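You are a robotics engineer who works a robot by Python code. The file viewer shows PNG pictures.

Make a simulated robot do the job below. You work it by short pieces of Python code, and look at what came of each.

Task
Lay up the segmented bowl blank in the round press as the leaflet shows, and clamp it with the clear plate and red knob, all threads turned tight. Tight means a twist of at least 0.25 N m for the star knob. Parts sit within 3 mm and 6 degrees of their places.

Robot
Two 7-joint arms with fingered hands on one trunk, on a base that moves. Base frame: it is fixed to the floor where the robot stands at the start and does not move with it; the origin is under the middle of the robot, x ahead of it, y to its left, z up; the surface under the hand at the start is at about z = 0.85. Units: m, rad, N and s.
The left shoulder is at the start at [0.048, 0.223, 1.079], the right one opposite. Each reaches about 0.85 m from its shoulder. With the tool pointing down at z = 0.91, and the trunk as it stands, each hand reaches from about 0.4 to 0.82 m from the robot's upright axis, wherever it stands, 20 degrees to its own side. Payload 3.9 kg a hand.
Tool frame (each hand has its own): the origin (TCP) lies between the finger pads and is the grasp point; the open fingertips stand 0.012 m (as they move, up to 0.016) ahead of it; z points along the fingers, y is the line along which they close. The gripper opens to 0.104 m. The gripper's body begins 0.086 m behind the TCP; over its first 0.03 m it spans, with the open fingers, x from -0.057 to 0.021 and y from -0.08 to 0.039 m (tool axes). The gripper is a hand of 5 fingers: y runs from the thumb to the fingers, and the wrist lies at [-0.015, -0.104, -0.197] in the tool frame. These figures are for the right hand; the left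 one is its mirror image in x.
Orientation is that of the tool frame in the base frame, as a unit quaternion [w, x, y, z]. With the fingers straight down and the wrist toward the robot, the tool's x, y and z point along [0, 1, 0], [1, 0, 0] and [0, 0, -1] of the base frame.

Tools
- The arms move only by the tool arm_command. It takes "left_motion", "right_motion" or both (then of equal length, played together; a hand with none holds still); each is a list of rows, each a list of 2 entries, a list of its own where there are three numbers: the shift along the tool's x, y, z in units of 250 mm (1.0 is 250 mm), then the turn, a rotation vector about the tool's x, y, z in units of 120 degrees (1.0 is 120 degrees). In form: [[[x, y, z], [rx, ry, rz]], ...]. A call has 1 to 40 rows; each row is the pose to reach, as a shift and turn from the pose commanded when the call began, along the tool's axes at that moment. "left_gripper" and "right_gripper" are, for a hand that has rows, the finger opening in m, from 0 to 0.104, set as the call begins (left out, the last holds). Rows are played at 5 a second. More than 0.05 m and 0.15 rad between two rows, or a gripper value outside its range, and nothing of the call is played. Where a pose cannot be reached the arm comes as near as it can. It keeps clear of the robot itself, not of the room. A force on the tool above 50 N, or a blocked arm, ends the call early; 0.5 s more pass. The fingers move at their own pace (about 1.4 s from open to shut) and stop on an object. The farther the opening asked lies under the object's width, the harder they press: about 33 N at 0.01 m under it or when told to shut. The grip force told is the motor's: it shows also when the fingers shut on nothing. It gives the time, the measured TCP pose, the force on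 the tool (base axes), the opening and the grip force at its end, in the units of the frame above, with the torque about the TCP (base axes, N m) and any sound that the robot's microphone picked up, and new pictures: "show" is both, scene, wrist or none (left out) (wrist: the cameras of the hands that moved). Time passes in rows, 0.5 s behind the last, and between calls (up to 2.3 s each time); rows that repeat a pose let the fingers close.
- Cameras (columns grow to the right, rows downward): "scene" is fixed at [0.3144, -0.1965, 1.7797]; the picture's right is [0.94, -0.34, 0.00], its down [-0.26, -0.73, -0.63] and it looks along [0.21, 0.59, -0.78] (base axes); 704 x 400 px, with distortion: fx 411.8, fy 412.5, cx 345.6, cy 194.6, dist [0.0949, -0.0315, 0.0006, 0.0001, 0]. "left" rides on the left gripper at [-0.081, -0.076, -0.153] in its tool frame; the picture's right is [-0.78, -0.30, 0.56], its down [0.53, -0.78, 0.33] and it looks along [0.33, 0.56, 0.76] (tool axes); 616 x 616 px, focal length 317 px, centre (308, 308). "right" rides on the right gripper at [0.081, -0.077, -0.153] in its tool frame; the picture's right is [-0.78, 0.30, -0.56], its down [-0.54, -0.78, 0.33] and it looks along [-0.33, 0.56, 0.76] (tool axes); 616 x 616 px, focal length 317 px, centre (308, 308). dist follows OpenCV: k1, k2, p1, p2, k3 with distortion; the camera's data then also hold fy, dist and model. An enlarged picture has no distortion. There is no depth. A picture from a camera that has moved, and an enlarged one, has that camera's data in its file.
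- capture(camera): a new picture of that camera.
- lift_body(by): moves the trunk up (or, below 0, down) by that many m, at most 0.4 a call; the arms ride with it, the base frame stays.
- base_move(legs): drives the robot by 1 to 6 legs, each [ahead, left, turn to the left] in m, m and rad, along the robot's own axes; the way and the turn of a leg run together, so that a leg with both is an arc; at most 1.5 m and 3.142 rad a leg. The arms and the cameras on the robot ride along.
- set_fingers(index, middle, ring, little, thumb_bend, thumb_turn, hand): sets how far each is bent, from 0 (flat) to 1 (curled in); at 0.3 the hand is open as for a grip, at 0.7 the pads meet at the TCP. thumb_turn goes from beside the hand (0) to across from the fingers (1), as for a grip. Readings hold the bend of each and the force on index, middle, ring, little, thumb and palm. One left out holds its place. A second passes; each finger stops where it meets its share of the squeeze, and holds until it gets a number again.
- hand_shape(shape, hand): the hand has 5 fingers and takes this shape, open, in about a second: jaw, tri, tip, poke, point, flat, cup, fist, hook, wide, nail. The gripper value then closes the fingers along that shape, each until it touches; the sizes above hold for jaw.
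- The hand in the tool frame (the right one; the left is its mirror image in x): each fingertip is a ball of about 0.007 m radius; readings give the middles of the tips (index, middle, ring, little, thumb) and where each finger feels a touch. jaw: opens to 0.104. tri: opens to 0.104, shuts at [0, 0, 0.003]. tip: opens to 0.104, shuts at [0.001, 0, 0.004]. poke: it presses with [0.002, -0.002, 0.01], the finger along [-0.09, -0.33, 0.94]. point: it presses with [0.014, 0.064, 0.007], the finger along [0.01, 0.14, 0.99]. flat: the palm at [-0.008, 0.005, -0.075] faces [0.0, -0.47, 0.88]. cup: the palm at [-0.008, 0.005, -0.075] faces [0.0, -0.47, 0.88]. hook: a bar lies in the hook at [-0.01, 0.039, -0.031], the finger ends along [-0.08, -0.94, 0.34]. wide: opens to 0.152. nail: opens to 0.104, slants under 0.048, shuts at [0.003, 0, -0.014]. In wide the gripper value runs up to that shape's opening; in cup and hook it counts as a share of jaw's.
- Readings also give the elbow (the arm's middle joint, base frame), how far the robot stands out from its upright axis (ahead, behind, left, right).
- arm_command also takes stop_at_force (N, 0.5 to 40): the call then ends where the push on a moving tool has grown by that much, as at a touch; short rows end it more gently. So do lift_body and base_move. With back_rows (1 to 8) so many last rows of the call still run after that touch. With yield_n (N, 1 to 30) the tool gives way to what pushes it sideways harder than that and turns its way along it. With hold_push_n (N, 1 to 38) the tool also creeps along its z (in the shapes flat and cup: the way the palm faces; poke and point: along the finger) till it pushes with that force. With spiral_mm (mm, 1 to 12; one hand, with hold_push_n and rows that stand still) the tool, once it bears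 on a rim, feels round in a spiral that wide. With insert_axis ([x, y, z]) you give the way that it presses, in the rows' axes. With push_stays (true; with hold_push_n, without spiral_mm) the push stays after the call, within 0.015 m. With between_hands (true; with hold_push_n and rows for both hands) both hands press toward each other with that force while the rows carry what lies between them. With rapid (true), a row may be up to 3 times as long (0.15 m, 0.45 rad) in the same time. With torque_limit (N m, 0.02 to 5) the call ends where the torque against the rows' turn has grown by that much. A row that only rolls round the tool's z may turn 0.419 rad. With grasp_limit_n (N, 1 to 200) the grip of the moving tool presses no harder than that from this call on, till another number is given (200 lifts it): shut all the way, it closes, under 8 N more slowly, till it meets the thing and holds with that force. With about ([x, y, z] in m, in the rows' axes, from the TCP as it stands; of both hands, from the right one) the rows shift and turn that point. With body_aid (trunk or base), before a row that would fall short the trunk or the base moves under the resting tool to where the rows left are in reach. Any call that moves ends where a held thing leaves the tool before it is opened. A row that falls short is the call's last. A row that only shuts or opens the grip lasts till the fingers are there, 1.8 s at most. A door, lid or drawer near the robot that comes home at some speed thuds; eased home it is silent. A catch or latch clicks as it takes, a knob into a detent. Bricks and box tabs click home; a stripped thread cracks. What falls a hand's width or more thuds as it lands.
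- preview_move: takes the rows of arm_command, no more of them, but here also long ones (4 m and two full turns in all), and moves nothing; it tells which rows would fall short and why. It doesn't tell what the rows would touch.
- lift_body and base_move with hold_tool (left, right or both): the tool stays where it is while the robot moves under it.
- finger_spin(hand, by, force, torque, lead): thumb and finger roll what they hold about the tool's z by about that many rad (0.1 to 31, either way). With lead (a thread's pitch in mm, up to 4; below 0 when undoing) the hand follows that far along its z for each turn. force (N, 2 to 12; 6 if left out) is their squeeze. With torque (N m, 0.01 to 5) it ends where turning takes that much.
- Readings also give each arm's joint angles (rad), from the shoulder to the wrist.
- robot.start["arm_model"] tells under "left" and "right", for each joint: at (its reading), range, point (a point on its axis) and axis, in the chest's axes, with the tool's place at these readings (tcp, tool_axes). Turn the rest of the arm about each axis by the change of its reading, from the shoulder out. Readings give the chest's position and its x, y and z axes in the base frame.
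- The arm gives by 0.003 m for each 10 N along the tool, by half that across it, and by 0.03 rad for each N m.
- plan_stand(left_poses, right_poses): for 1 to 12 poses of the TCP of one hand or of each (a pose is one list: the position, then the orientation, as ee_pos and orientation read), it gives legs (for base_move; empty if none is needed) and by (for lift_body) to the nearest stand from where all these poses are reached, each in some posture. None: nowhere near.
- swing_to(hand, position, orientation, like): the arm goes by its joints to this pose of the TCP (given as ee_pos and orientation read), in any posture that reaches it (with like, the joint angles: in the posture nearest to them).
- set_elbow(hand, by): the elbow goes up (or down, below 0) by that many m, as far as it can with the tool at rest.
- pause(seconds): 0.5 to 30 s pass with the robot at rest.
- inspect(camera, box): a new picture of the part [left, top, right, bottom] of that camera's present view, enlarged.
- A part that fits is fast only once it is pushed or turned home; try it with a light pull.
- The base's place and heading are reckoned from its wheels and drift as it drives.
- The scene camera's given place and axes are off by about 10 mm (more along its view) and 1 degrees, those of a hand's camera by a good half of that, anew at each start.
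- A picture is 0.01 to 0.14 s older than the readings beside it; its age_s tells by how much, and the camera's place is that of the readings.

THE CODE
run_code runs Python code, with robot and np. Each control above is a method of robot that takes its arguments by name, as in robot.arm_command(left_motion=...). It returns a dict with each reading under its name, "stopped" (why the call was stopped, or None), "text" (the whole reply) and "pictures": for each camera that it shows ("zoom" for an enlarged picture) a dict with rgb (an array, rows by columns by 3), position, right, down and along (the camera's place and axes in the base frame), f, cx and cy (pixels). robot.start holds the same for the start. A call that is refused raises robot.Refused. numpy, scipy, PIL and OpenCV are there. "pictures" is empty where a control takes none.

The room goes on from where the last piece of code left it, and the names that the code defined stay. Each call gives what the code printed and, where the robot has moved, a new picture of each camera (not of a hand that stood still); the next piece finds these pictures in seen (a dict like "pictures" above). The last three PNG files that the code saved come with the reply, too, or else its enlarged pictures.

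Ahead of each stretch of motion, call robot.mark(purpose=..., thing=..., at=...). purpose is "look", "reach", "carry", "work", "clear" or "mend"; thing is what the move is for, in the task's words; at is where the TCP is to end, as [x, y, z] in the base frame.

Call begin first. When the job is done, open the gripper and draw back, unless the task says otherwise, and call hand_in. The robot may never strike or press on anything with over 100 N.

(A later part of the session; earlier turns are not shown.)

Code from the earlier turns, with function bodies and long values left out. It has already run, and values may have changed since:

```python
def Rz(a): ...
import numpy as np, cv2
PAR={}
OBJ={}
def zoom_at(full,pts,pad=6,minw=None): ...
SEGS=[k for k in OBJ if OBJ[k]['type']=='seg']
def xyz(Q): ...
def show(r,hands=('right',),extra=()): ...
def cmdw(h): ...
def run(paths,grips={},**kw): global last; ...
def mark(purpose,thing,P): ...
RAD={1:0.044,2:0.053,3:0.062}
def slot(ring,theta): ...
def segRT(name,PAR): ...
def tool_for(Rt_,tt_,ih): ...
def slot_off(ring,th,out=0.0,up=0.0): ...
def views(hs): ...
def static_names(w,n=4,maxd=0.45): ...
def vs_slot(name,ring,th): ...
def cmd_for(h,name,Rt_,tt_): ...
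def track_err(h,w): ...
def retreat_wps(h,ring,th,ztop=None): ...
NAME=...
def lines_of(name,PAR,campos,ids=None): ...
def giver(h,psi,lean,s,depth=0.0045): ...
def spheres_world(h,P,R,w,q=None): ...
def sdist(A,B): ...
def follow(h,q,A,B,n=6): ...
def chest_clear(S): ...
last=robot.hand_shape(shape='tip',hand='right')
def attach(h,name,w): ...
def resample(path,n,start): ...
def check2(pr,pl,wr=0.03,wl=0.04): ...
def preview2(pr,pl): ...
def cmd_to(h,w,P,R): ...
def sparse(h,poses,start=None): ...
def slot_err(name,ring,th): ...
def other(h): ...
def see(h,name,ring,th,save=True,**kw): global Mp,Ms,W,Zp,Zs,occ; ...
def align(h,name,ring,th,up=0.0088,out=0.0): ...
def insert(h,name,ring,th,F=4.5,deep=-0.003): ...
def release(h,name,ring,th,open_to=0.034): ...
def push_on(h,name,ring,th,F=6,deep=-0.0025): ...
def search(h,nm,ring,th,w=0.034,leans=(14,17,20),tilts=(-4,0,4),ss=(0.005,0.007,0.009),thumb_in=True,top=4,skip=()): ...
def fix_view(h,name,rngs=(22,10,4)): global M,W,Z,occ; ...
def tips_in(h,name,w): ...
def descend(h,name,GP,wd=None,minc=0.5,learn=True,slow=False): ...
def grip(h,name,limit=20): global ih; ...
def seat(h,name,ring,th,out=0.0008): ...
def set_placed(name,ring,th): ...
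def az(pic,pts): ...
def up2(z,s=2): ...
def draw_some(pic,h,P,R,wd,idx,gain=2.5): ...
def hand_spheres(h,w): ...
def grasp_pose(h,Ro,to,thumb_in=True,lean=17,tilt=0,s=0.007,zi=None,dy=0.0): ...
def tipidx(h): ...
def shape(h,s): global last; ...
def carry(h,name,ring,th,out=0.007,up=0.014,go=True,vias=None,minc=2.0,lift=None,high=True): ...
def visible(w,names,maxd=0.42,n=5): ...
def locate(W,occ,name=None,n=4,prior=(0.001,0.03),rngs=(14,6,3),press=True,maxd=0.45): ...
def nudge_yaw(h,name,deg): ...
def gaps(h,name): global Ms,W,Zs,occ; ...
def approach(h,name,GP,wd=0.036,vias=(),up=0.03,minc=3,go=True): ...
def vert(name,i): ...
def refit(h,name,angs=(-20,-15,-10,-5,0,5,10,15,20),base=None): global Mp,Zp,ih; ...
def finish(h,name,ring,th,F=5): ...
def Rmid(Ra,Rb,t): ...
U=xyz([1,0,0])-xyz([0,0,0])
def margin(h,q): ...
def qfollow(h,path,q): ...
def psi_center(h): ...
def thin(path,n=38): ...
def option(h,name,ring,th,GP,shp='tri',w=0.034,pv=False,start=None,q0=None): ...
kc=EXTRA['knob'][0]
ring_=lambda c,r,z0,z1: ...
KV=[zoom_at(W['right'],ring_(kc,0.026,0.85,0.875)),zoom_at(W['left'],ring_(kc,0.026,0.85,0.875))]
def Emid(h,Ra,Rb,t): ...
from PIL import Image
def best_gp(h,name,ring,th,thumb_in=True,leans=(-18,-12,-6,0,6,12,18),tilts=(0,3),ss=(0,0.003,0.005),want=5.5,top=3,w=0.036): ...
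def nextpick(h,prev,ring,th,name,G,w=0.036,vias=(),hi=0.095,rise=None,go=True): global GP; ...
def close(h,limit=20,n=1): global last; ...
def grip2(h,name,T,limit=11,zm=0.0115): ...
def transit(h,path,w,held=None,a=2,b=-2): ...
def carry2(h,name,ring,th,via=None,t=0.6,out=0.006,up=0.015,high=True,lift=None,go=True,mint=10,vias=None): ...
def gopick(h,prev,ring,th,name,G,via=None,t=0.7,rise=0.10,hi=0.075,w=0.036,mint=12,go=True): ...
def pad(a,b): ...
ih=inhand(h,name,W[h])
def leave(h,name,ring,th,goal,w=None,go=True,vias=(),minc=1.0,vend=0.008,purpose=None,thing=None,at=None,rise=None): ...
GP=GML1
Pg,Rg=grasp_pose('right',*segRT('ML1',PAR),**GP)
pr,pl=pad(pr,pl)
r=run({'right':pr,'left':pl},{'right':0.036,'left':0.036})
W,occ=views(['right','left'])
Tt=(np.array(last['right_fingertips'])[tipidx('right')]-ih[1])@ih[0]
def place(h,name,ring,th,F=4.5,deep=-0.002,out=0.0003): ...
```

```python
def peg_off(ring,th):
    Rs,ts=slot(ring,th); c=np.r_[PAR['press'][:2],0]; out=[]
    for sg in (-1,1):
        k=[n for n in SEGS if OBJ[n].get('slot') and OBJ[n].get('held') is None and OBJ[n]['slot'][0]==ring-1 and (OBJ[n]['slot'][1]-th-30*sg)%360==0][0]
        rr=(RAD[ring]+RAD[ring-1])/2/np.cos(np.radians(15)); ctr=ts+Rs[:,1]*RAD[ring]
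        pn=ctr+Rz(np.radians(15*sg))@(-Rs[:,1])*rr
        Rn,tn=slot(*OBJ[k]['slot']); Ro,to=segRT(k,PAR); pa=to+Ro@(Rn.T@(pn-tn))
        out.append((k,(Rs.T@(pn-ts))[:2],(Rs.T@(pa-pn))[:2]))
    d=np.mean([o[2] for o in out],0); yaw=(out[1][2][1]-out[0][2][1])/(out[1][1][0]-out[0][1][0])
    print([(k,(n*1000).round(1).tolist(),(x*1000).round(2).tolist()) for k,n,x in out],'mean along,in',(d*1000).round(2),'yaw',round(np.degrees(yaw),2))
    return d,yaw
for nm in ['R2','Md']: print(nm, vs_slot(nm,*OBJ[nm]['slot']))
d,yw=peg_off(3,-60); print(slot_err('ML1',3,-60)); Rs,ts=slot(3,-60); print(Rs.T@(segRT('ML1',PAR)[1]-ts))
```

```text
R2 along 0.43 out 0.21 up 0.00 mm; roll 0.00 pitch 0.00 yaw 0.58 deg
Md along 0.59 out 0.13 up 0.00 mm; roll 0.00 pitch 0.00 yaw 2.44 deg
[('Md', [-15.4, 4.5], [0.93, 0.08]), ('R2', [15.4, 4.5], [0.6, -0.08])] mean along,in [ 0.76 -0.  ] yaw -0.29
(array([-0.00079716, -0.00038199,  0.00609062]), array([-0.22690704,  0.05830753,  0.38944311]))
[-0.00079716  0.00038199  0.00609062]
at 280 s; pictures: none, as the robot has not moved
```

```python
def tgt(ring,th,out,up,d,yw=0.0):
    Rs,ts=slot_off(ring,th,out,up); return Rz(yw)@Rs, ts+Rs@np.r_[d,0]
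def place(h,name,ring,th,F=4.5,deep=-0.002,out=0.0003,again=False):
    e,a=slot_err(name,ring,th); assert e[2]>(0.004 if again else 0.008) and abs(e[0])<0.005 and np.abs(a).max()<6,(e,a)
    d,yw=peg_off(ring,th); d=np.clip(d,-0.001,0.001); yw=float(np.clip(yw,-0.02,0.02))*0.6
    P0,R0=cmdw(h); Pa,Ra=cmd_for(h,name,*tgt(ring,th,out,0.0072 if again else 0.0082,d,yw)); Pb,Rb=cmd_for(h,name,*tgt(ring,th,0,deep,d,yw))
    n1=1 if again else max(2,int(np.ceil(np.linalg.norm(Pa-P0)/0.0038)))
    path=[(P0+(Pa-P0)*t,Rmid(R0,Ra,t)) for t in np.arange(1,n1+1)/n1]+[(Pa+(Pb-Pa)*t,Rb) for t in (0.15,0.35,0.58,0.8,1.0)]
    r=run({h:path},stop_at_force=F); show(r,(h,)); return see(h,name,ring,th)
e,a=place('right','ML1',3,-60,out=0.0,again=True,F=5)
```

```text
[('Md', [-15.4, 4.5], [0.93, 0.08]), ('R2', [15.4, 4.5], [0.6, -0.08])] mean along,in [ 0.76 -0.  ] yaw -0.29
t 281.8 stopped: stopped in row 6 (right hand): the force on the tool changed by as much as was asked; the commanded pose now lies on the row's line, as far along as the tool got
right pos [0.507, 0.4384, 0.9209] F [-0.1, -0.9, 1.8] M [0.0, -0.01, 0.03] w 0.0206 gf 11.5 ff [10.1, 0.0, 0.0, 0.1, 10.4, 0.1]
  >> right joints allow a turn about the tool's z of: [3.84, -2.269]
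  >> stopped in row 6 (right hand): the force on the tool changed by as much as was asked; the commanded pose now lies on the row's line, as far along as the tool got
lines {'right': 20, 'left': 29} maxres 2.3 shots [[0.1, -0.7, 0.8, -0.5, -0.2, -0.3], [1.5, 0.7, 0.3, 0.5, -0.9, -1.8]]
[('ML1', 'r', 5, 0.6), ('ML1', 'l', 3, 0.6)]
inhand change [-0.2  0.  -0.1 -4.9 -2.  -2.7] sd [0.15 0.1  0.36 4.52 7.79 3.28]
>> along 0.80 out -0.32 up 0.18 mm; roll -0.16 pitch 0.27 yaw -0.13 deg
at 282 s; pictures: scene, right, a.png
```

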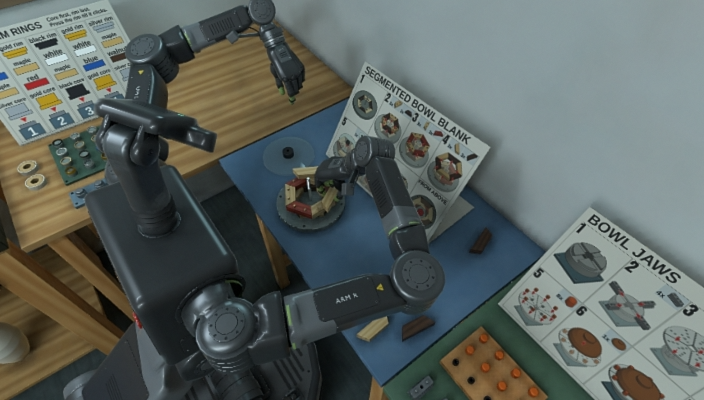

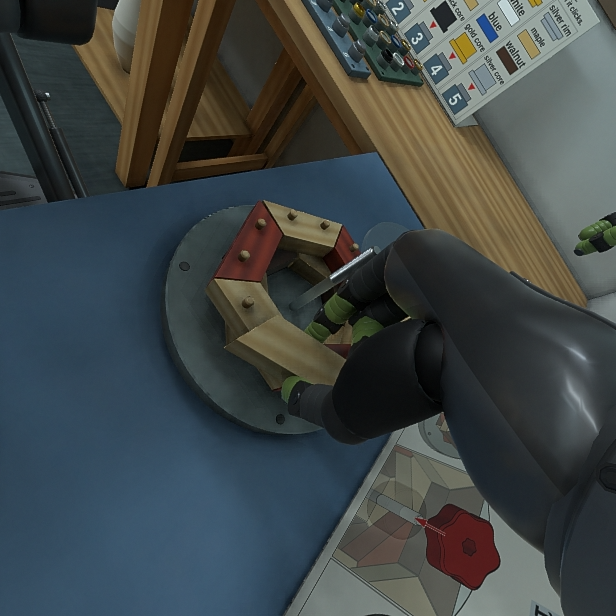

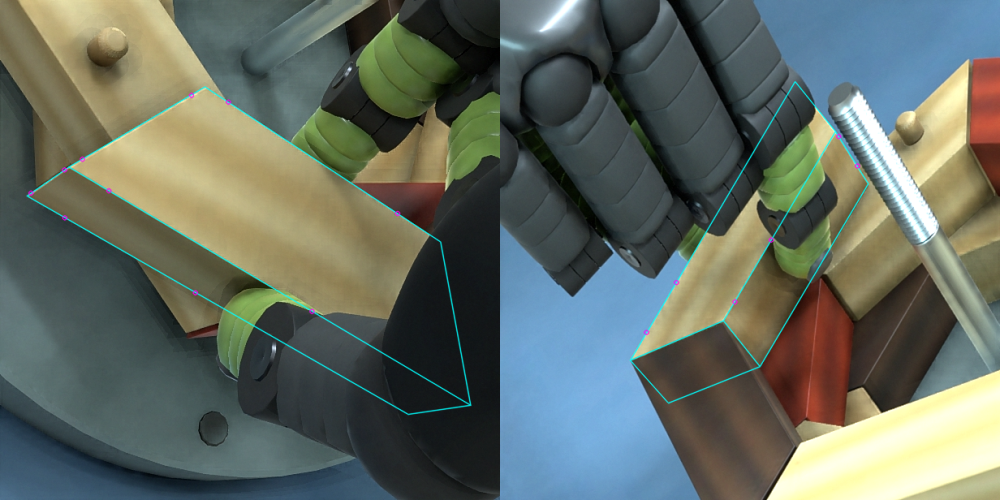

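```python
release('right','ML1',3,-60,0.034); g,T=gaps('right','ML1')
G=dict(thumb_in=False,lean=0,tilt=0,s=0.0,zi=0.012)
for lean in (-12,0): option('right','WL1',3,-120,dict(G,lean=lean),'tip',pv=True)
p=gopick('right','ML1',3,-60,'WL1',dict(G,lean=-8),rise=0.06,go=False)
Image.fromarray(W['right']['rgb'][::4,::4]).save('s.png')
```

```text
t 283.5 stopped: None
right pos [0.5071, 0.4383, 0.9204] F [0.0, -0.8, -0.1] M [-0.01, -0.01, 0.0] w 0.0319 gf 0.1 ff [0.0, 0.1, 0.1, 0.0, 0.1, 0.1]
  >> right joints allow a turn about the tool's z of: [3.84, -2.269]
lines {'right': 25, 'left': 30} maxres 2.2 shots [[-0.0, -0.0, 0.4, -0.3, -0.2, -0.3], [1.5, 0.8, 0.5, 0.4, -0.9, -1.7]]
gaps mm [4.4 5.1] clear [(6.0, 'Md'), (6.4, 'R2'), (13.4, 'post')] along 0.93 out -0.38 up 0.00 mm; roll 0.00 pitch 0.00 yaw -0.19 deg
right tip WL1 (3, -120) {'thumb_in': False, 'lean': -12.0, 'tilt': 0.0, 's': 0.0, 'zi': 0.012} psi [80. 60.] rows 15 16 bad 0 0 marg (0.64, 6) (0.35, 4) [(43.0, 'ML2'), (52.8, 'knob')] [(6.7, 'R3'), (7.7, 'Md')] every row is in reach
right tip WL1 (3, -120) {'thumb_in': False, 'lean': 0.0, 'tilt': 0.0, 's': 0.0, 'zi': 0.012} psi [80. 60.] rows 15 16 bad 0 0 marg (0.63, 4) (0.27, 4) [(39.9, 'ML2'), (49.3, 'knob')] [(6.6, 'R3'), (7.6, 'Md')] every row is in reach
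15 ([(4.3, 'ML1', 0), (10.6, 'Md', 0), (10.9, 'R2', 0), (12.4, 'post', 0), (18.3, 'WL1', 14)], 'ikfail 0', array([ 1.57,  1.43, -1.43,  1.78,  2.18, -1.38, -1.05])) every row is in reach ('arms', np.float64(0.212), 'chest', np.float64(0.214))
[(43.3, 'WL1', 12), (45.0, 'ML1', 2), (48.5, 'ML1', 3)] [(41.8, 'ML2'), (51.2, 'knob')] 0
[(0.604, 0.288, 0.933), (0.613, 0.257, 0.977), (0.605, 0.182, 0.972), (0.596, 0.108, 0.964), (0.588, 0.034, 0.956), (0.579, -0.041, 0.948), (0.573, -0.09, 0.921), (0.573, -0.092, 0.897)]
at 284 s; pictures: scene, right, s.png
```

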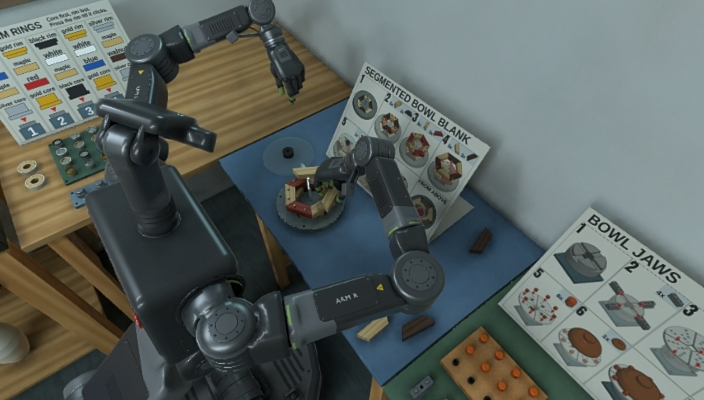

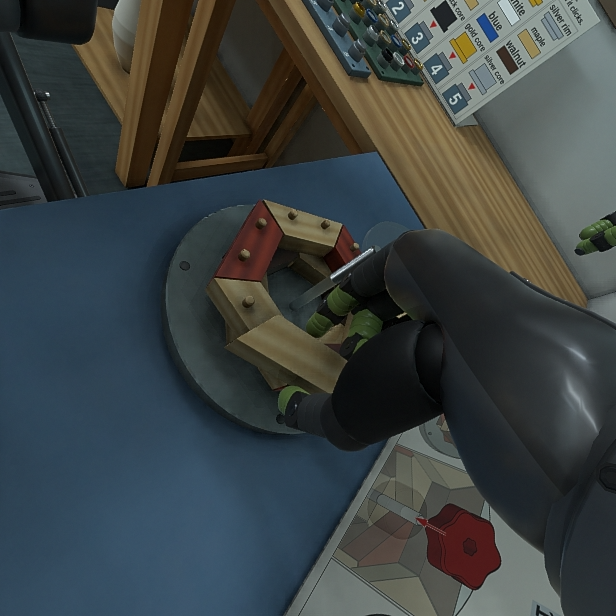

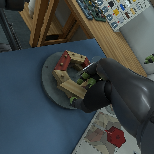

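```python
T=gopick('right','ML1',3,-60,'WL1',dict(G,lean=-6),rise=0.06)
```

```text
15 ([(4.3, 'ML1', 0), (10.6, 'Md', 0), (10.9, 'R2', 0), (12.4, 'post', 0), (18.2, 'WL1', 14)], 'ikfail 0', array([ 1.57,  1.44, -1.43,  1.8 ,  2.17, -1.35, -1.06])) every row is in reach ('arms', np.float64(0.212), 'chest', np.float64(0.212))
[(43.3, 'WL1', 12), (45.0, 'ML1', 2), (48.5, 'ML1', 3)] [(41.3, 'ML2'), (50.6, 'knob')] 0
15 ([(4.3, 'ML1', 0), (10.6, 'Md', 0), (10.9, 'R2', 0), (12.4, 'post', 0), (18.2, 'WL1', 14)], 'ikfail 0', array([ 1.57,  1.44, -1.43,  1.8 ,  2.17, -1.35, -1.06])) every row is in reach ('arms', np.float64(0.212), 'chest', np.float64(0.212))
t 287.2 stopped: None
right pos [0.5762, 0.0628, 0.8948] F [-0.7, 0.5, -0.7] M [-0.01, -0.01, -0.01] w 0.0362 gf 0.0 ff [0.1, 0.0, 0.1, 0.0, 0.1, 0.0]
   joint angles [1.499, 1.44, -1.361, 1.799, 2.164, -1.354, -1.065]
  >> right joints allow a turn about the tool's z of: [3.491, -2.269]
[('WL1', 'r', 5, 0.8), ('ML2', 'r', 11, 1.6)]
shot [ 0.3 -0.9 -0.6  0.9  0.4  0.8]
corr [0.8 2.1 1.3] [(5.0, 'WL1'), (41.2, 'ML2'), (50.6, 'knob')]
t 288.3 stopped: None
right pos [0.5746, 0.0663, 0.8654] F [-0.8, -0.1, 0.2] M [-0.02, 0.02, -0.02] w 0.0362 gf 0.1 ff [0.1, 0.1, 0.1, 0.0, 0.0, 0.1]
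  >> right joints allow a turn about the tool's z of: [3.491, -2.269]
[('WL1', 'r', 5, 0.9), ('ML2', 'r', 11, 1.8)]
shot [-0.8 -0.8 -0.4  0.6 -0.2 -0. ]
tips [[-0.0013, 0.0253, 0.0108], [-0.0006, -0.0248, 0.0112]] [(3.9, 'table'), (4.7, 'WL1'), (40.1, 'ML2')]
at 288 s; pictures: scene, right, a.png
```

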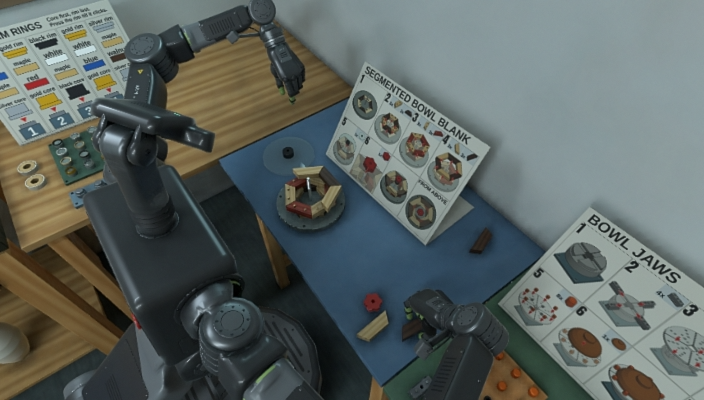

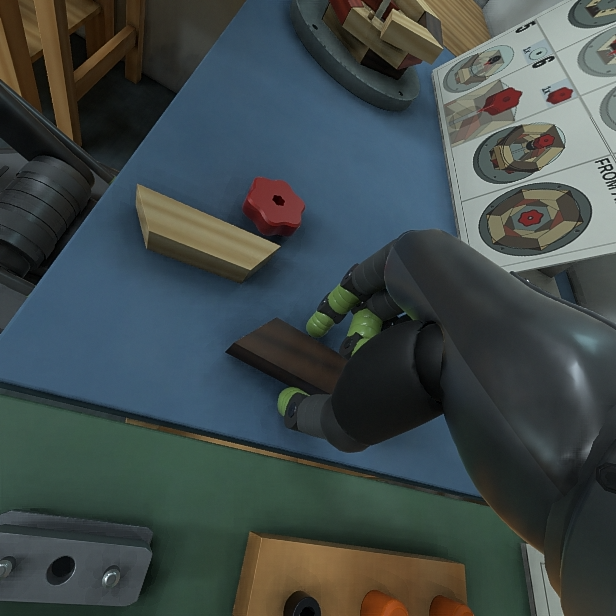

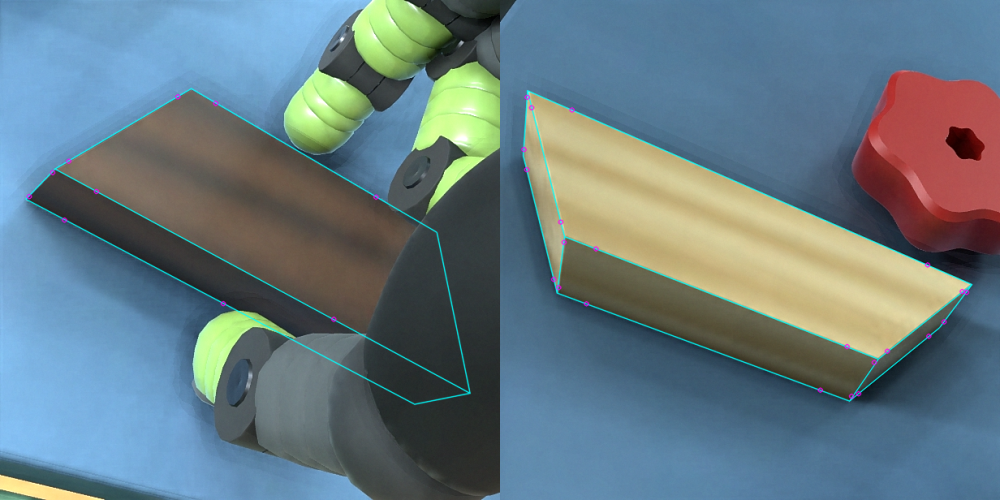

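```python
grip('right','WL1',11)
Tt=(np.array(last['right_fingertips'])[tipidx('right')]-ih[1])@ih[0]; assert np.abs(Tt[:,0]).max()<0.006
e,a=carry2('right','WL1',3,-120,high=False,via=[0.542,0.18,0.975],t=0.8,out=0.006,up=0.015)
```

```text
t 289.8 stopped: None
right pos [0.5745, 0.0662, 0.8654] F [0.7, -0.1, 0.3] M [0.0, -0.03, 0.01] w 0.0228 gf 10.8 ff [9.3, 0.0, 0.0, 0.0, 9.2, 0.0]
  >> right joints allow a turn about the tool's z of: [3.491, -2.269]
[('ML2', 'r', 11, 1.3)]
[('WL1', 'r', 5, 0.3)]
moved by grip (along,across,deg) [0.25 1.11] -0.08
free fit - table fit [-0.01 -0.06 -0.04] [-0.28 -0.    0.03] sd [ 0.31  0.17  1.13 10.16 13.99  4.49] res 0.3
tips [[-0.0018, 0.0183, 0.0105], [-0.001, -0.0194, 0.0118]]
14 ([(4.3, 'held-ML1', 13), (9.0, 'held-Md', 13), (9.0, 'held-R3', 13), (16.3, 'R3', 13), (19.4, 'Md', 13)], 'ikfail 0', array([ 1.74,  0.58, -1.48,  2.22,  1.35, -1.06,  0.72])) every row is in reach ('arms', np.float64(0.224), 'chest', np.float64(0.086))
[(26.8, 'held-ML1', 10), (37.0, 'held-ML1', 9), (42.8, 'held-ML2', 2)] [(0.574, -0.09, 0.882), (0.565, -0.014, 0.934), (0.552, 0.1, 0.958), (0.538, 0.216, 0.969), (0.535, 0.279, 0.939)]
14 ([(4.3, 'held-ML1', 13), (9.0, 'held-Md', 13), (9.0, 'held-R3', 13), (16.3, 'R3', 13), (19.4, 'Md', 13)], 'ikfail 0', array([ 1.74,  0.58, -1.48,  2.22,  1.35, -1.06,  0.72])) every row is in reach ('arms', np.float64(0.224), 'chest', np.float64(0.086))
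t 293.8 stopped: None
right pos [0.4433, 0.4114, 0.9329] F [-0.4, -0.1, -0.3] M [0.0, 0.02, -0.02] w 0.0224 gf 10.7 ff [9.6, 0.0, 0.0, 0.0, 9.6, 0.1]
   joint angles [1.787, 0.595, -1.518, 2.241, 1.36, -1.026, 0.73]
  >> right joints allow a turn about the tool's z of: [2.793, -3.491]
lines {'right': 24, 'left': 31} maxres 3.2 shots [[-0.3, 2.2, -0.3, -0.4, 0.4, -0.6], [-0.3, 0.8, -2.1, -0.3, -0.3, -1.0]]
[('WL1', 'r', 5, 0.4), ('WL1', 'l', 8, 0.6)]
inhand change [-0.  -0.3 -0.2  7.6 -6.6 -6.8] sd [0.1  0.1  0.27 4.74 2.94 2.97]
>> along -0.09 out 8.17 up 14.39 mm; roll -0.02 pitch 0.11 yaw 0.65 deg
at 294 s; pictures: scene, right, a.png
```

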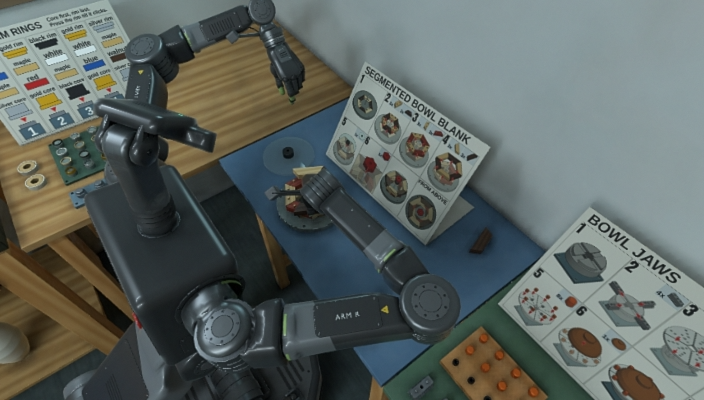

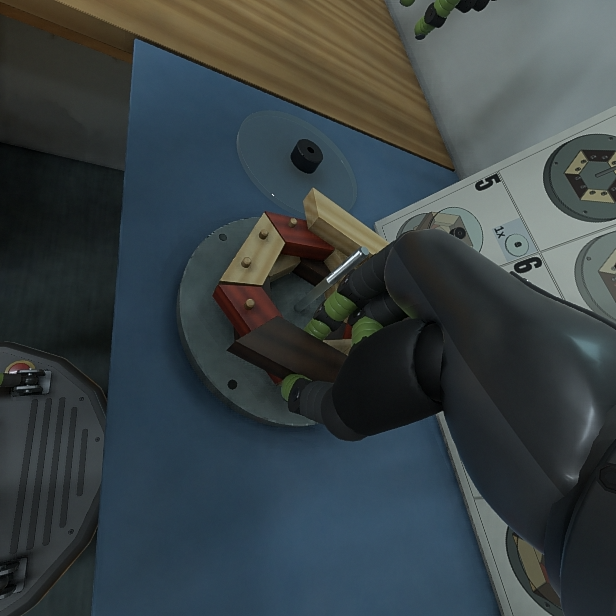

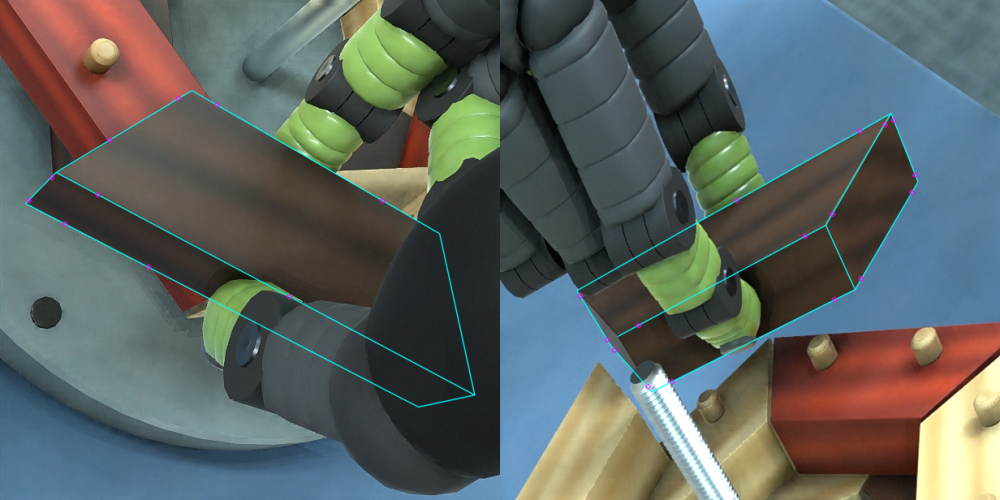

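```python
e,a=place('right','WL1',3,-120,F=5)
```

```text
[('R3', [-15.4, 4.5], [0.56, -0.62]), ('Md', [15.4, 4.5], [0.93, -0.3])] mean along,in [ 0.74 -0.46] yaw 0.6
t 296.2 stopped: stopped in row 8 (right hand): the force on the tool changed by as much as was asked; the commanded pose now lies on the row's line, as far along as the tool got
right pos [0.4454, 0.4177, 0.9191] F [0.1, -0.6, 1.6] M [-0.04, -0.03, -0.02] w 0.0228 gf 10.5 ff [10.0, 0.0, 0.0, 0.0, 10.0, 0.0]
  >> right joints allow a turn about the tool's z of: [2.793, -3.491]
  >> stopped in row 8 (right hand): the force on the tool changed by as much as was asked; the commanded pose now lies on the row's line, as far along as the tool got
lines {'right': 22, 'left': 30} maxres 3.1 shots [[-0.6, 1.4, 1.2, 0.6, -0.1, -1.6], [-0.3, 0.8, -2.1, -0.3, -0.3, -0.8]]
[('WL1', 'r', 5, 1.2), ('WL1', 'l', 7, 1.9)]
inhand change [  0.4  -0.1  -0.8 -15.4   6.4  11.1] sd [0.1  0.1  0.28 4.84 3.14 3.27]
>> along -0.06 out 0.93 up 0.27 mm; roll -0.19 pitch -0.11 yaw -0.41 deg
at 296 s; pictures: scene, right, a.png
```

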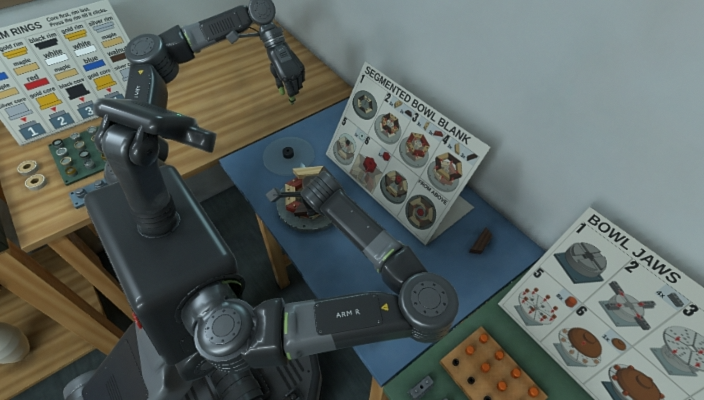

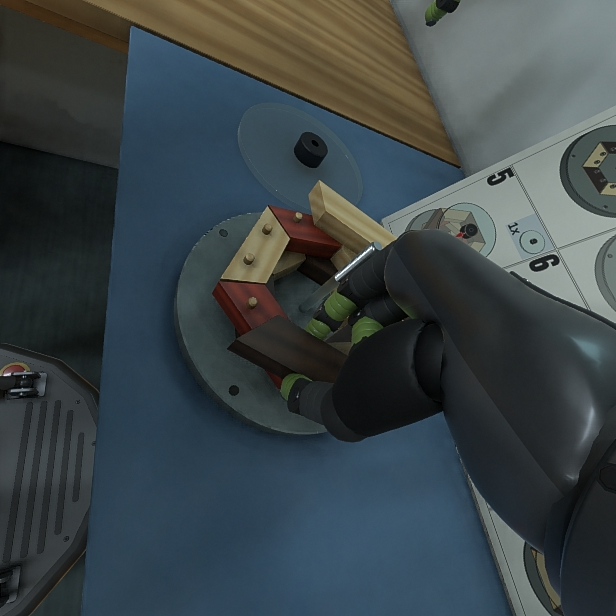

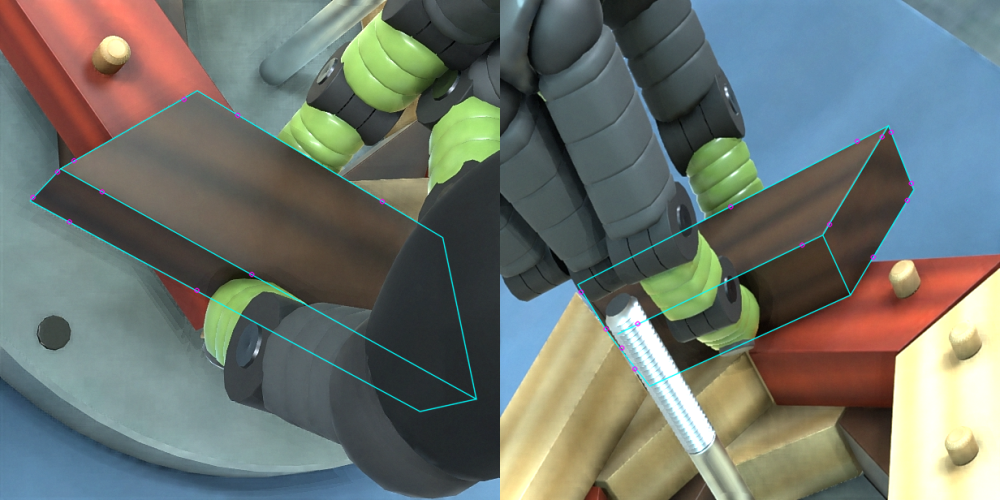

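```python
release('right','WL1',3,-120,0.034); g,T=gaps('right','WL1')
for lean,tilt,s in ((28,3,0.002),(32,3,0.002),(36,3,0.002),(32,7,0.0),(28,7,0.0)): option('right','WL2',3,120,dict(thumb_in=True,lean=lean,tilt=tilt,s=s,zi=0.0115),'tip',pv=True)
option('right','WL2',3,120,dict(thumb_in=False,lean=-20,tilt=0,s=0,zi=0.0115),'tip',pv=True)
Image.fromarray(W['right']['rgb'][::4,::4]).save('s.png')
```

```text
t 297.7 stopped: None
right pos [0.4447, 0.4179, 0.9176] F [-0.3, -0.3, -1.5] M [-0.02, -0.01, 0.02] w 0.0341 gf 0.0 ff [0.1, 0.0, 0.1, 0.0, 0.0, 0.0]
  >> right joints allow a turn about the tool's z of: [2.793, -3.491]
lines {'right': 27, 'left': 30} maxres 3.1 shots [[-0.1, 0.9, 0.7, 0.3, 0.3, -0.9], [-0.0, 2.0, -1.3, -0.3, -0.2, -0.6]]
gaps mm [2.4 7.2] clear [(3.2, 'R3'), (4.3, 'Md'), (14.4, 'post')] along -0.13 out 0.86 up 0.00 mm; roll 0.00 pitch 0.00 yaw -0.27 deg
right tip WL2 (3, 120) {'thumb_in': True, 'lean': 28.0, 'tilt': 3.0, 's': 0.002, 'zi': 0.0115} psi [106. 120.] rows 17 20 bad 0 0 marg (0.71, 6) (0.48, 4) [(11.9, 'leaflet2'), (50.0, 'leaflet')] [(4.9, 'R1'), (7.0, 'Mc')] every row is in reach
right tip WL2 (3, 120) {'thumb_in': True, 'lean': 32.0, 'tilt': 3.0, 's': 0.002, 'zi': 0.0115} psi [106. 120.] rows 17 20 bad 0 0 marg (0.79, 6) (0.43, 4) [(16.6, 'leaflet2'), (49.4, 'leaflet')] [(5.0, 'R1'), (7.0, 'Mc')] every row is in reach
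right tip WL2 (3, 120) {'thumb_in': True, 'lean': 36.0, 'tilt': 3.0, 's': 0.002, 'zi': 0.0115} psi [106. 120.] rows 17 20 bad 0 0 marg (0.8, 5) (0.39, 4) [(20.5, 'leaflet2'), (48.9, 'leaflet')] [(5.1, 'R1'), (7.0, 'Mc')] every row is in reach
right tip WL2 (3, 120) {'thumb_in': True, 'lean': 32.0, 'tilt': 7.0, 's': 0.0, 'zi': 0.0115} psi [106. 120.] rows 17 20 bad 0 0 marg (0.85, 6) (0.44, 4) [(28.4, 'leaflet2'), (44.6, 'leaflet')] [(4.7, 'R1'), (4.9, 'Mc')] every row is in reach
right tip WL2 (3, 120) {'thumb_in': True, 'lean': 28.0, 'tilt': 7.0, 's': 0.0, 'zi': 0.0115} psi [106. 120.] rows 17 20 bad 0 0 marg (0.77, 6) (0.49, 4) [(23.4, 'leaflet2'), (44.7, 'leaflet')] [(4.5, 'R1'), (4.9, 'Mc')] every row is in reach
right tip WL2 (3, 120) {'thumb_in': False, 'lean': -20.0, 'tilt': 0.0, 's': 0.0, 'zi': 0.0115} psi [-74. -60.] rows 25 20 bad 0 5 marg (0.49, 6) (0.01, 7) [(-26.4, 'leaflet'), (76.8, 'leaflet2')] [(6.6, 'R1'), (6.7, 'Mc')] right hand would fall short: row 35, 36, 37, 38 (row 35: the arm would meet the robot's body; short by 0.033 m and 0.0 rad; another posture of the arm
at 298 s; pictures: scene, right, s.png
```

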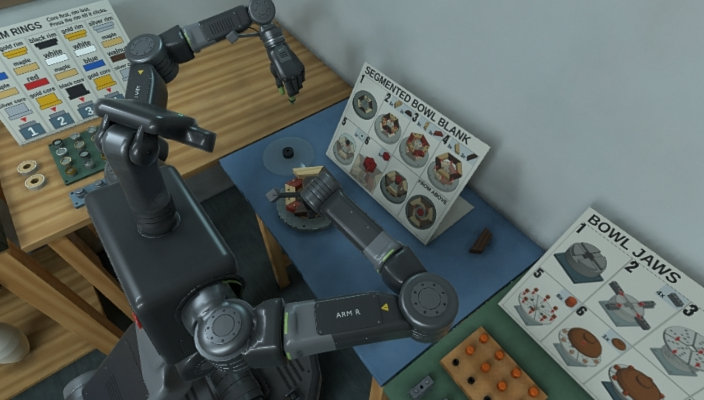

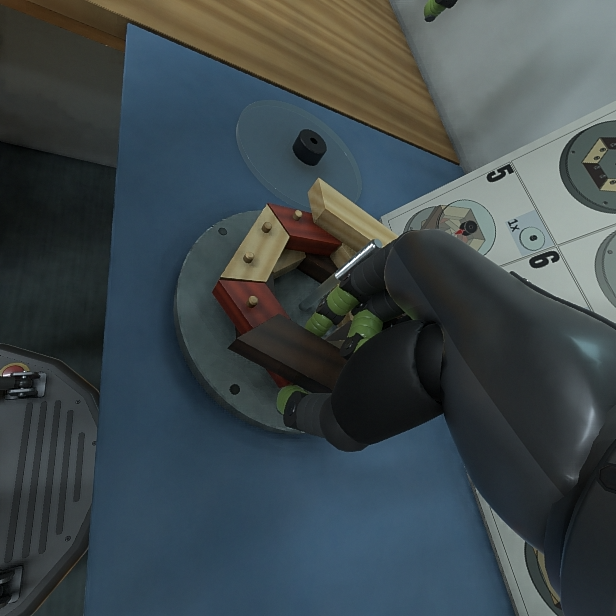

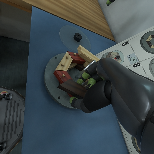

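```python
G=dict(thumb_in=True,lean=33,tilt=4,s=0.001,zi=0.0112)
p=gopick('right','WL1',3,-120,'WL2',G,via=[0.68,-0.01,0.975],t=0.85,rise=0.07,hi=0.06,go=False)
tr=transit('right',p,0.036)
if tr[0][0]>15: T=gopick('right','WL1',3,-120,'WL2',G,via=[0.68,-0.01,0.975],t=0.85,rise=0.07,hi=0.06)
```

```text
19 ([(3.8, 'WL1', 0), (4.6, 'R3', 0), (6.0, 'Md', 0), (12.6, 'post', 0), (16.0, 'WL2', 18)], 'ikfail 0', array([ 1.54,  0.77, -1.3 ,  0.98,  2.06, -1.21, -1.93])) every row is in reach ('arms', np.float64(0.222), 'chest', np.float64(0.079))
[(22.7, 'post', 2), (36.9, 'leaflet', 15), (38.5, 'leaflet', 14)] [(20.1, 'leaflet2'), (48.1, 'leaflet')] 0
[(0.54, 0.286, 0.922), (0.538, 0.283, 0.955), (0.549, 0.227, 0.987), (0.586, 0.16, 0.984), (0.623, 0.094, 0.98), (0.66, 0.027, 0.977), (0.72, -0.013, 0.964), (0.793, -0.021, 0.943), (0.849, -0.027, 0.919), (0.855, -0.027, 0.896)]
19 ([(3.8, 'WL1', 0), (4.6, 'R3', 0), (6.0, 'Md', 0), (12.6, 'post', 0), (16.0, 'WL2', 18)], 'ikfail 0', array([ 1.54,  0.77, -1.3 ,  0.98,  2.06, -1.21, -1.93])) every row is in reach ('arms', np.float64(0.222), 'chest', np.float64(0.079))
[(22.7, 'post', 2), (36.9, 'leaflet', 15), (38.5, 'leaflet', 14)] [(20.1, 'leaflet2'), (48.1, 'leaflet')] 0
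19 ([(3.8, 'WL1', 0), (4.6, 'R3', 0), (6.0, 'Md', 0), (12.6, 'post', 0), (16.0, 'WL2', 18)], 'ikfail 0', array([ 1.54,  0.77, -1.3 ,  0.98,  2.06, -1.21, -1.93])) every row is in reach ('arms', np.float64(0.222), 'chest', np.float64(0.079))
t 302.6 stopped: None
right pos [0.8305, 0.1994, 0.8953] F [-0.2, 0.5, 0.2] M [-0.01, -0.04, 0.01] w 0.0357 gf 0.1 ff [0.0, 0.0, 0.0, 0.1, 0.0, 0.0]
   joint angles [1.531, 0.777, -1.278, 0.995, 2.037, -1.21, -1.911]
  >> right joints allow a turn about the tool's z of: [1.047, -1.571]
[('WL2', 'r', 9, 1.0)]
shot [0.4 1.  0.2 0.6 0.2 1.2]
corr [ 0.9  2.3 -0.2] [(4.6, 'WL2'), (20.1, 'leaflet2'), (48.1, 'leaflet')]
t 303.9 stopped: None
right pos [0.8322, 0.201, 0.8657] F [0.0, -0.5, -0.3] M [0.02, 0.01, 0.01] w 0.0357 gf 0.1 ff [0.0, 0.0, 0.0, 0.0, 0.0, 0.0]
  >> right joints allow a turn about the tool's z of: [1.047, -1.571]
[('WL2', 'r', 7, 1.3)]
shot [ 0.   1.1 -0.5 -0.6 -1.1 -0.4]
tips [[0.0006, -0.0245, 0.0086], [0.0028, 0.0261, 0.0129]] [(2.1, 'table'), (4.5, 'WL2'), (19.8, 'leaflet2')]
at 304 s; pictures: scene, right, a.png
```

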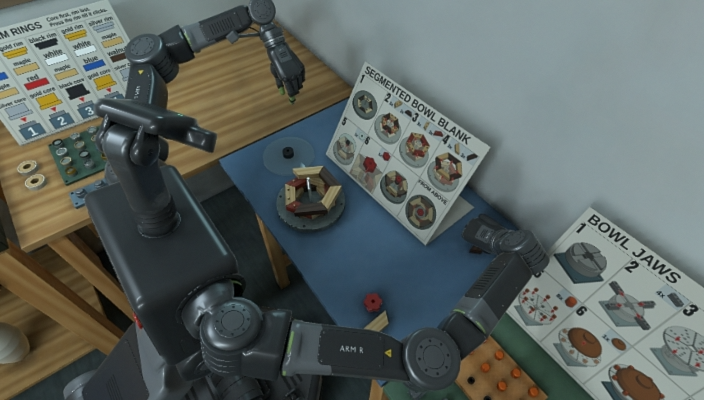

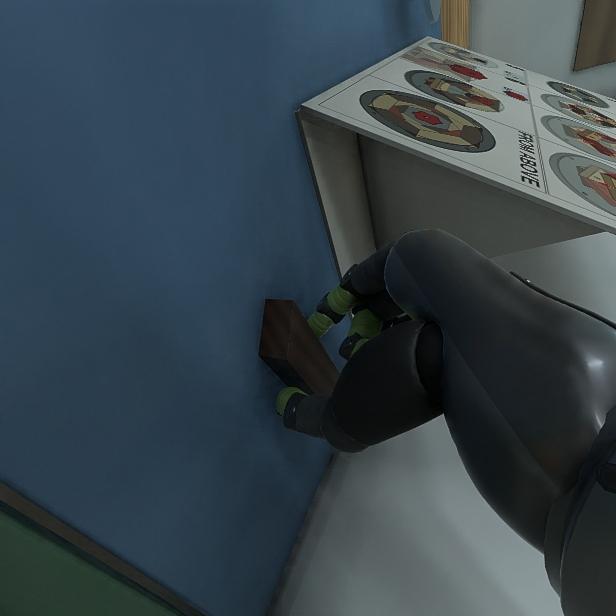

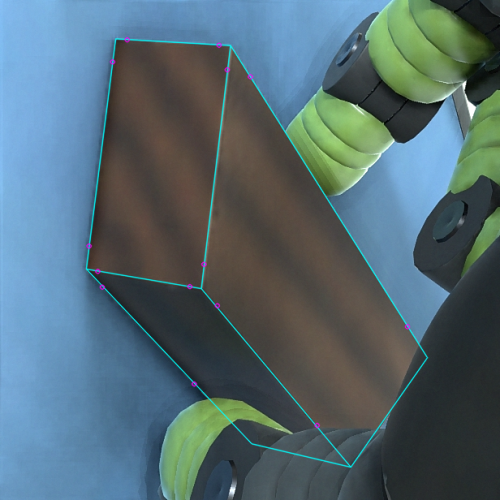

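```python
grip('right','WL2',11)
Tt=(np.array(last['right_fingertips'])[tipidx('right')]-ih[1])@ih[0]; assert np.abs(Tt[:,0]).max()<0.006
P0,R0_=cmdw('right'); Ph,Rh=tool_for(*slot_off(3,120,0.006,0.015),ih)
vias=[(xyz([0.68,0.0,0.975]),Emid('right',R0_,Rh,0.3),0.06),(xyz([0.535,0.31,1.005]),Rh,0.04)]
p=carry2('right','WL2',3,120,high=True,vias=vias,out=0.006,up=0.015,lift=np.array([0,0,0.045])-0.012*U,go=False)
p=carry2('right','WL2',3,120,high=True,vias=vias[:1],out=0.006,up=0.015,lift=np.array([0,0,0.045])-0.012*U,go=False)
```

```text
t 305.4 stopped: None
right pos [0.832, 0.201, 0.8657] F [0.9, -0.1, -0.5] M [0.02, 0.0, -0.01] w 0.0219 gf 11.0 ff [9.6, 0.0, 0.0, 0.0, 9.5, 0.0]
  >> right joints allow a turn about the tool's z of: [1.047, -1.571]
[('WL2', 'r', 7, 2.0)]
moved by grip (along,across,deg) [-2.04 -1.8 ] -0.4
free fit - table fit [-0.48 -1.16  0.57] [-1.14 -0.38  0.11] sd [ 0.28  0.37  0.6  13.12  8.55  3.71] res 1.3
tips [[0.0005, -0.0164, 0.01], [0.0035, 0.0193, 0.0126]]
22 ([(3.7, 'held-ML3', 21), (9.0, 'held-Mc', 21), (9.0, 'held-R1', 21), (18.0, 'Mc', 21), (18.6, 'R1', 21)], 'ikfail 0', array([ 1.73,  0.26, -1.53,  2.09,  1.23, -0.88, -0.29])) every row is in reach ('arms', np.float64(0.162), 'chest', np.float64(0.077))
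[(27.5, 'held-post', 14), (28.4, 'held-post', 15), (35.1, 'held-leaflet', 4)] [(0.853, -0.026, 0.879), (0.777, -0.015, 0.937), (0.679, 0.024, 0.973), (0.623, 0.122, 0.987), (0.575, 0.225, 0.997), (0.533, 0.33, 1.006), (0.527, 0.41, 0.975), (0.534, 0.396, 0.934)]
21 ([(3.7, 'held-ML3', 20), (9.0, 'held-Mc', 20), (9.0, 'held-R1', 20), (18.0, 'Mc', 20), (18.6, 'R1', 20)], 'ikfail 0', array([ 1.72,  0.26, -1.52,  2.09,  1.23, -0.88, -0.3 ])) every row is in reach ('arms', np.float64(0.166), 'chest', np.float64(0.08))
[(25.3, 'held-post', 14), (33.5, 'held-post', 13), (34.0, 'held-post', 15)] [(0.853, -0.026, 0.879), (0.772, -0.014, 0.939), (0.674, 0.034, 0.975), (0.626, 0.142, 0.987), (0.584, 0.254, 0.996), (0.542, 0.365, 1.005), (0.531, 0.403, 0.953)]
at 305 s; pictures: scene, right, a.png
```

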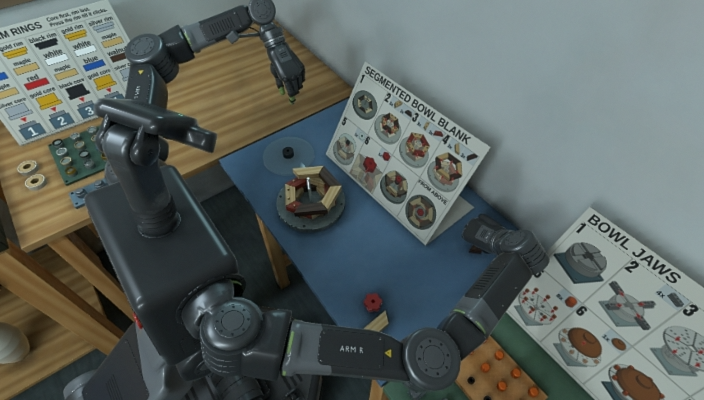

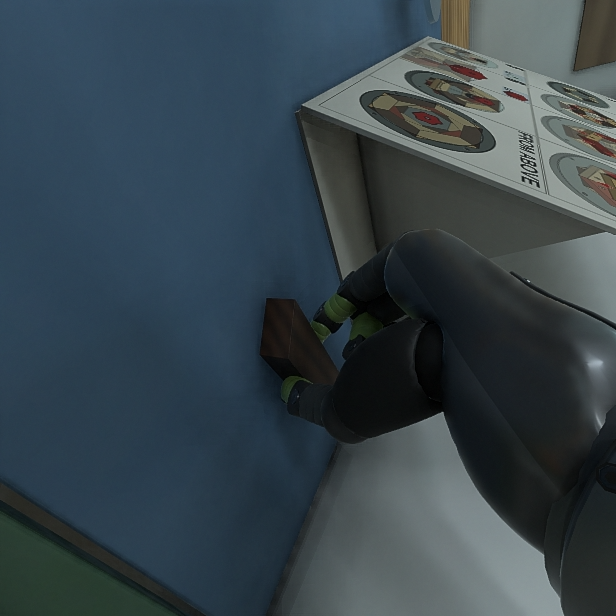

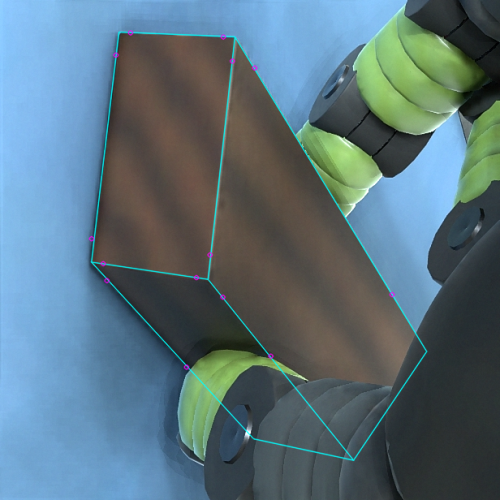

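```python
e,a=carry2('right','WL2',3,120,high=True,vias=vias[:1],out=0.008,up=0.021,lift=np.array([0,0,0.045])-0.012*U)
```

```text
21 ([(5.8, 'held-ML3', 20), (15.0, 'held-Mc', 20), (15.0, 'held-R1', 20), (21.9, 'leaflet2', 0), (23.0, 'Mc', 20)], 'ikfail 0', array([ 1.73,  0.25, -1.51,  2.08,  1.24, -0.89, -0.29])) every row is in reach ('arms', np.float64(0.164), 'chest', np.float64(0.081))
[(24.3, 'held-post', 14), (31.4, 'held-post', 15), (35.0, 'held-leaflet', 4)] [(0.853, -0.026, 0.879), (0.772, -0.014, 0.939), (0.675, 0.032, 0.975), (0.627, 0.14, 0.986), (0.585, 0.25, 0.996), (0.543, 0.361, 1.005), (0.53, 0.405, 0.958)]
21 ([(5.8, 'held-ML3', 20), (15.0, 'held-Mc', 20), (15.0, 'held-R1', 20), (21.9, 'leaflet2', 0), (23.0, 'Mc', 20)], 'ikfail 0', array([ 1.73,  0.25, -1.51,  2.08,  1.24, -0.89, -0.29])) every row is in reach ('arms', np.float64(0.164), 'chest', np.float64(0.081))
t 310.0 stopped: None
right pos [0.4097, 0.5275, 0.9389] F [0.7, -0.1, -0.2] M [0.0, 0.03, 0.02] w 0.0216 gf 10.9 ff [9.5, 0.0, 0.0, 0.0, 9.5, 0.0]
   joint angles [1.747, 0.255, -1.518, 2.089, 1.237, -0.883, -0.269]
  >> right joints allow a turn about the tool's z of: [1.745, -2.269]
lines {'right': 25, 'left': 26} maxres 3.6 shots [[0.1, 0.0, 1.6, 0.5, -0.2, -1.1], [0.2, 0.2, -1.1, 0.4, -1.6, -1.2]]
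[('WL2', 'r', 7, 1.5), ('WL2', 'l', 5, 0.8)]
inhand change [  0.4   0.5  -0.7 -10.9  -6.2  -2.1] sd [0.09 0.09 0.22 2.87 3.51 3.18]
>> along -1.28 out 7.99 up 21.51 mm; roll 0.27 pitch -0.21 yaw -1.18 deg
at 310 s; pictures: scene, right, a.png
```

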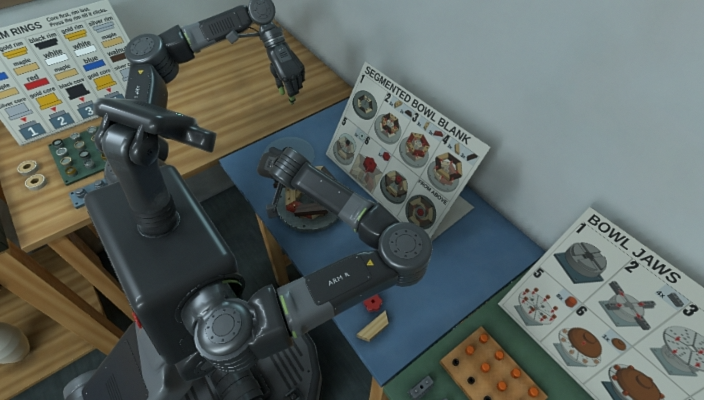

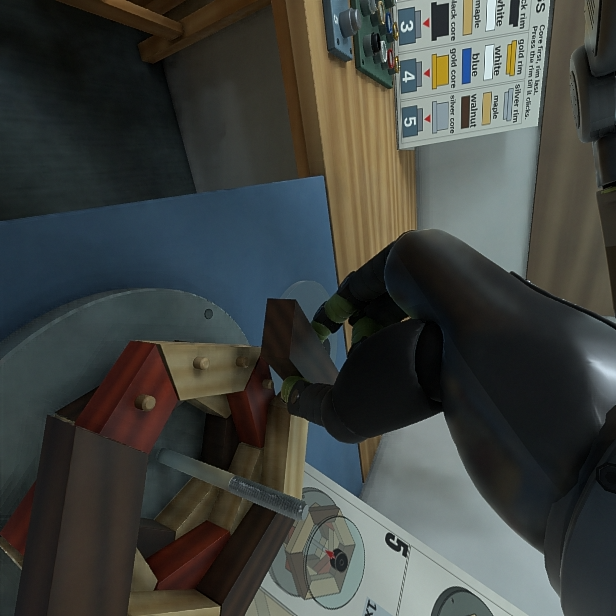

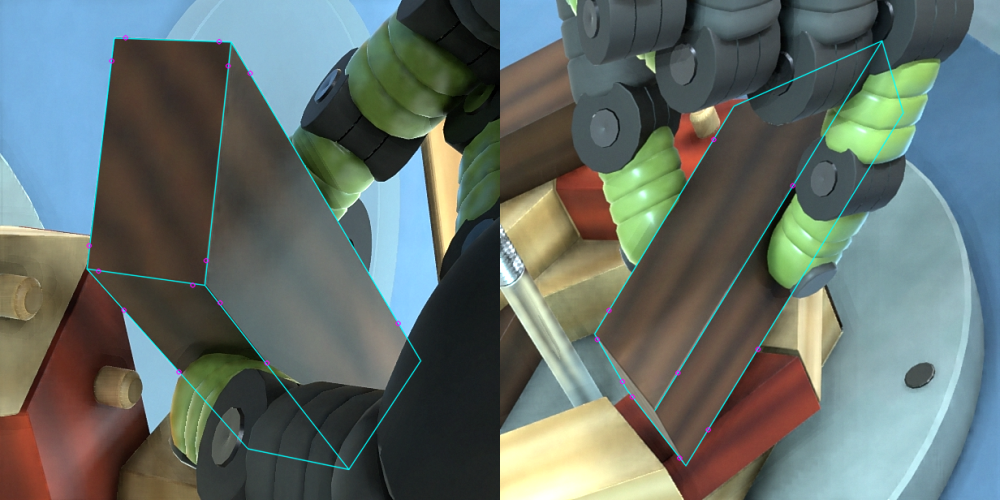

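```python
e,a=place('right','WL2',3,120,F=5,out=0.0005)
```

```text
[('R1', [-15.4, 4.5], [-0.41, -0.53]), ('Mc', [15.4, 4.5], [0.16, 0.4])] mean along,in [-0.13 -0.07] yaw 1.73
t 312.4 stopped: None
right pos [0.4148, 0.5218, 0.9174] F [-0.4, -0.6, 2.9] M [-0.01, -0.03, 0.02] w 0.0215 gf 10.9 ff [9.9, 0.0, 0.0, 0.0, 10.0, 0.0]
  >> right joints allow a turn about the tool's z of: [2.094, -2.443]
lines {'right': 22, 'left': 21} maxres 1.9 shots [[-0.8, 0.3, 0.6, 0.3, -0.4, 0.0], [0.3, -0.5, -2.1, 0.5, -1.3, -1.0]]
[('WL2', 'r', 6, 1.4), ('WL2', 'l', 3, 0.5)]
inhand change [  0.7   0.1  -0.2   1.9  -5.  -11.5] sd [0.1  0.12 0.25 3.42 3.78 3.35]
>> along 0.38 out -0.11 up 0.17 mm; roll 0.82 pitch 0.09 yaw 1.35 deg
at 312 s; pictures: scene, right, a.png
```

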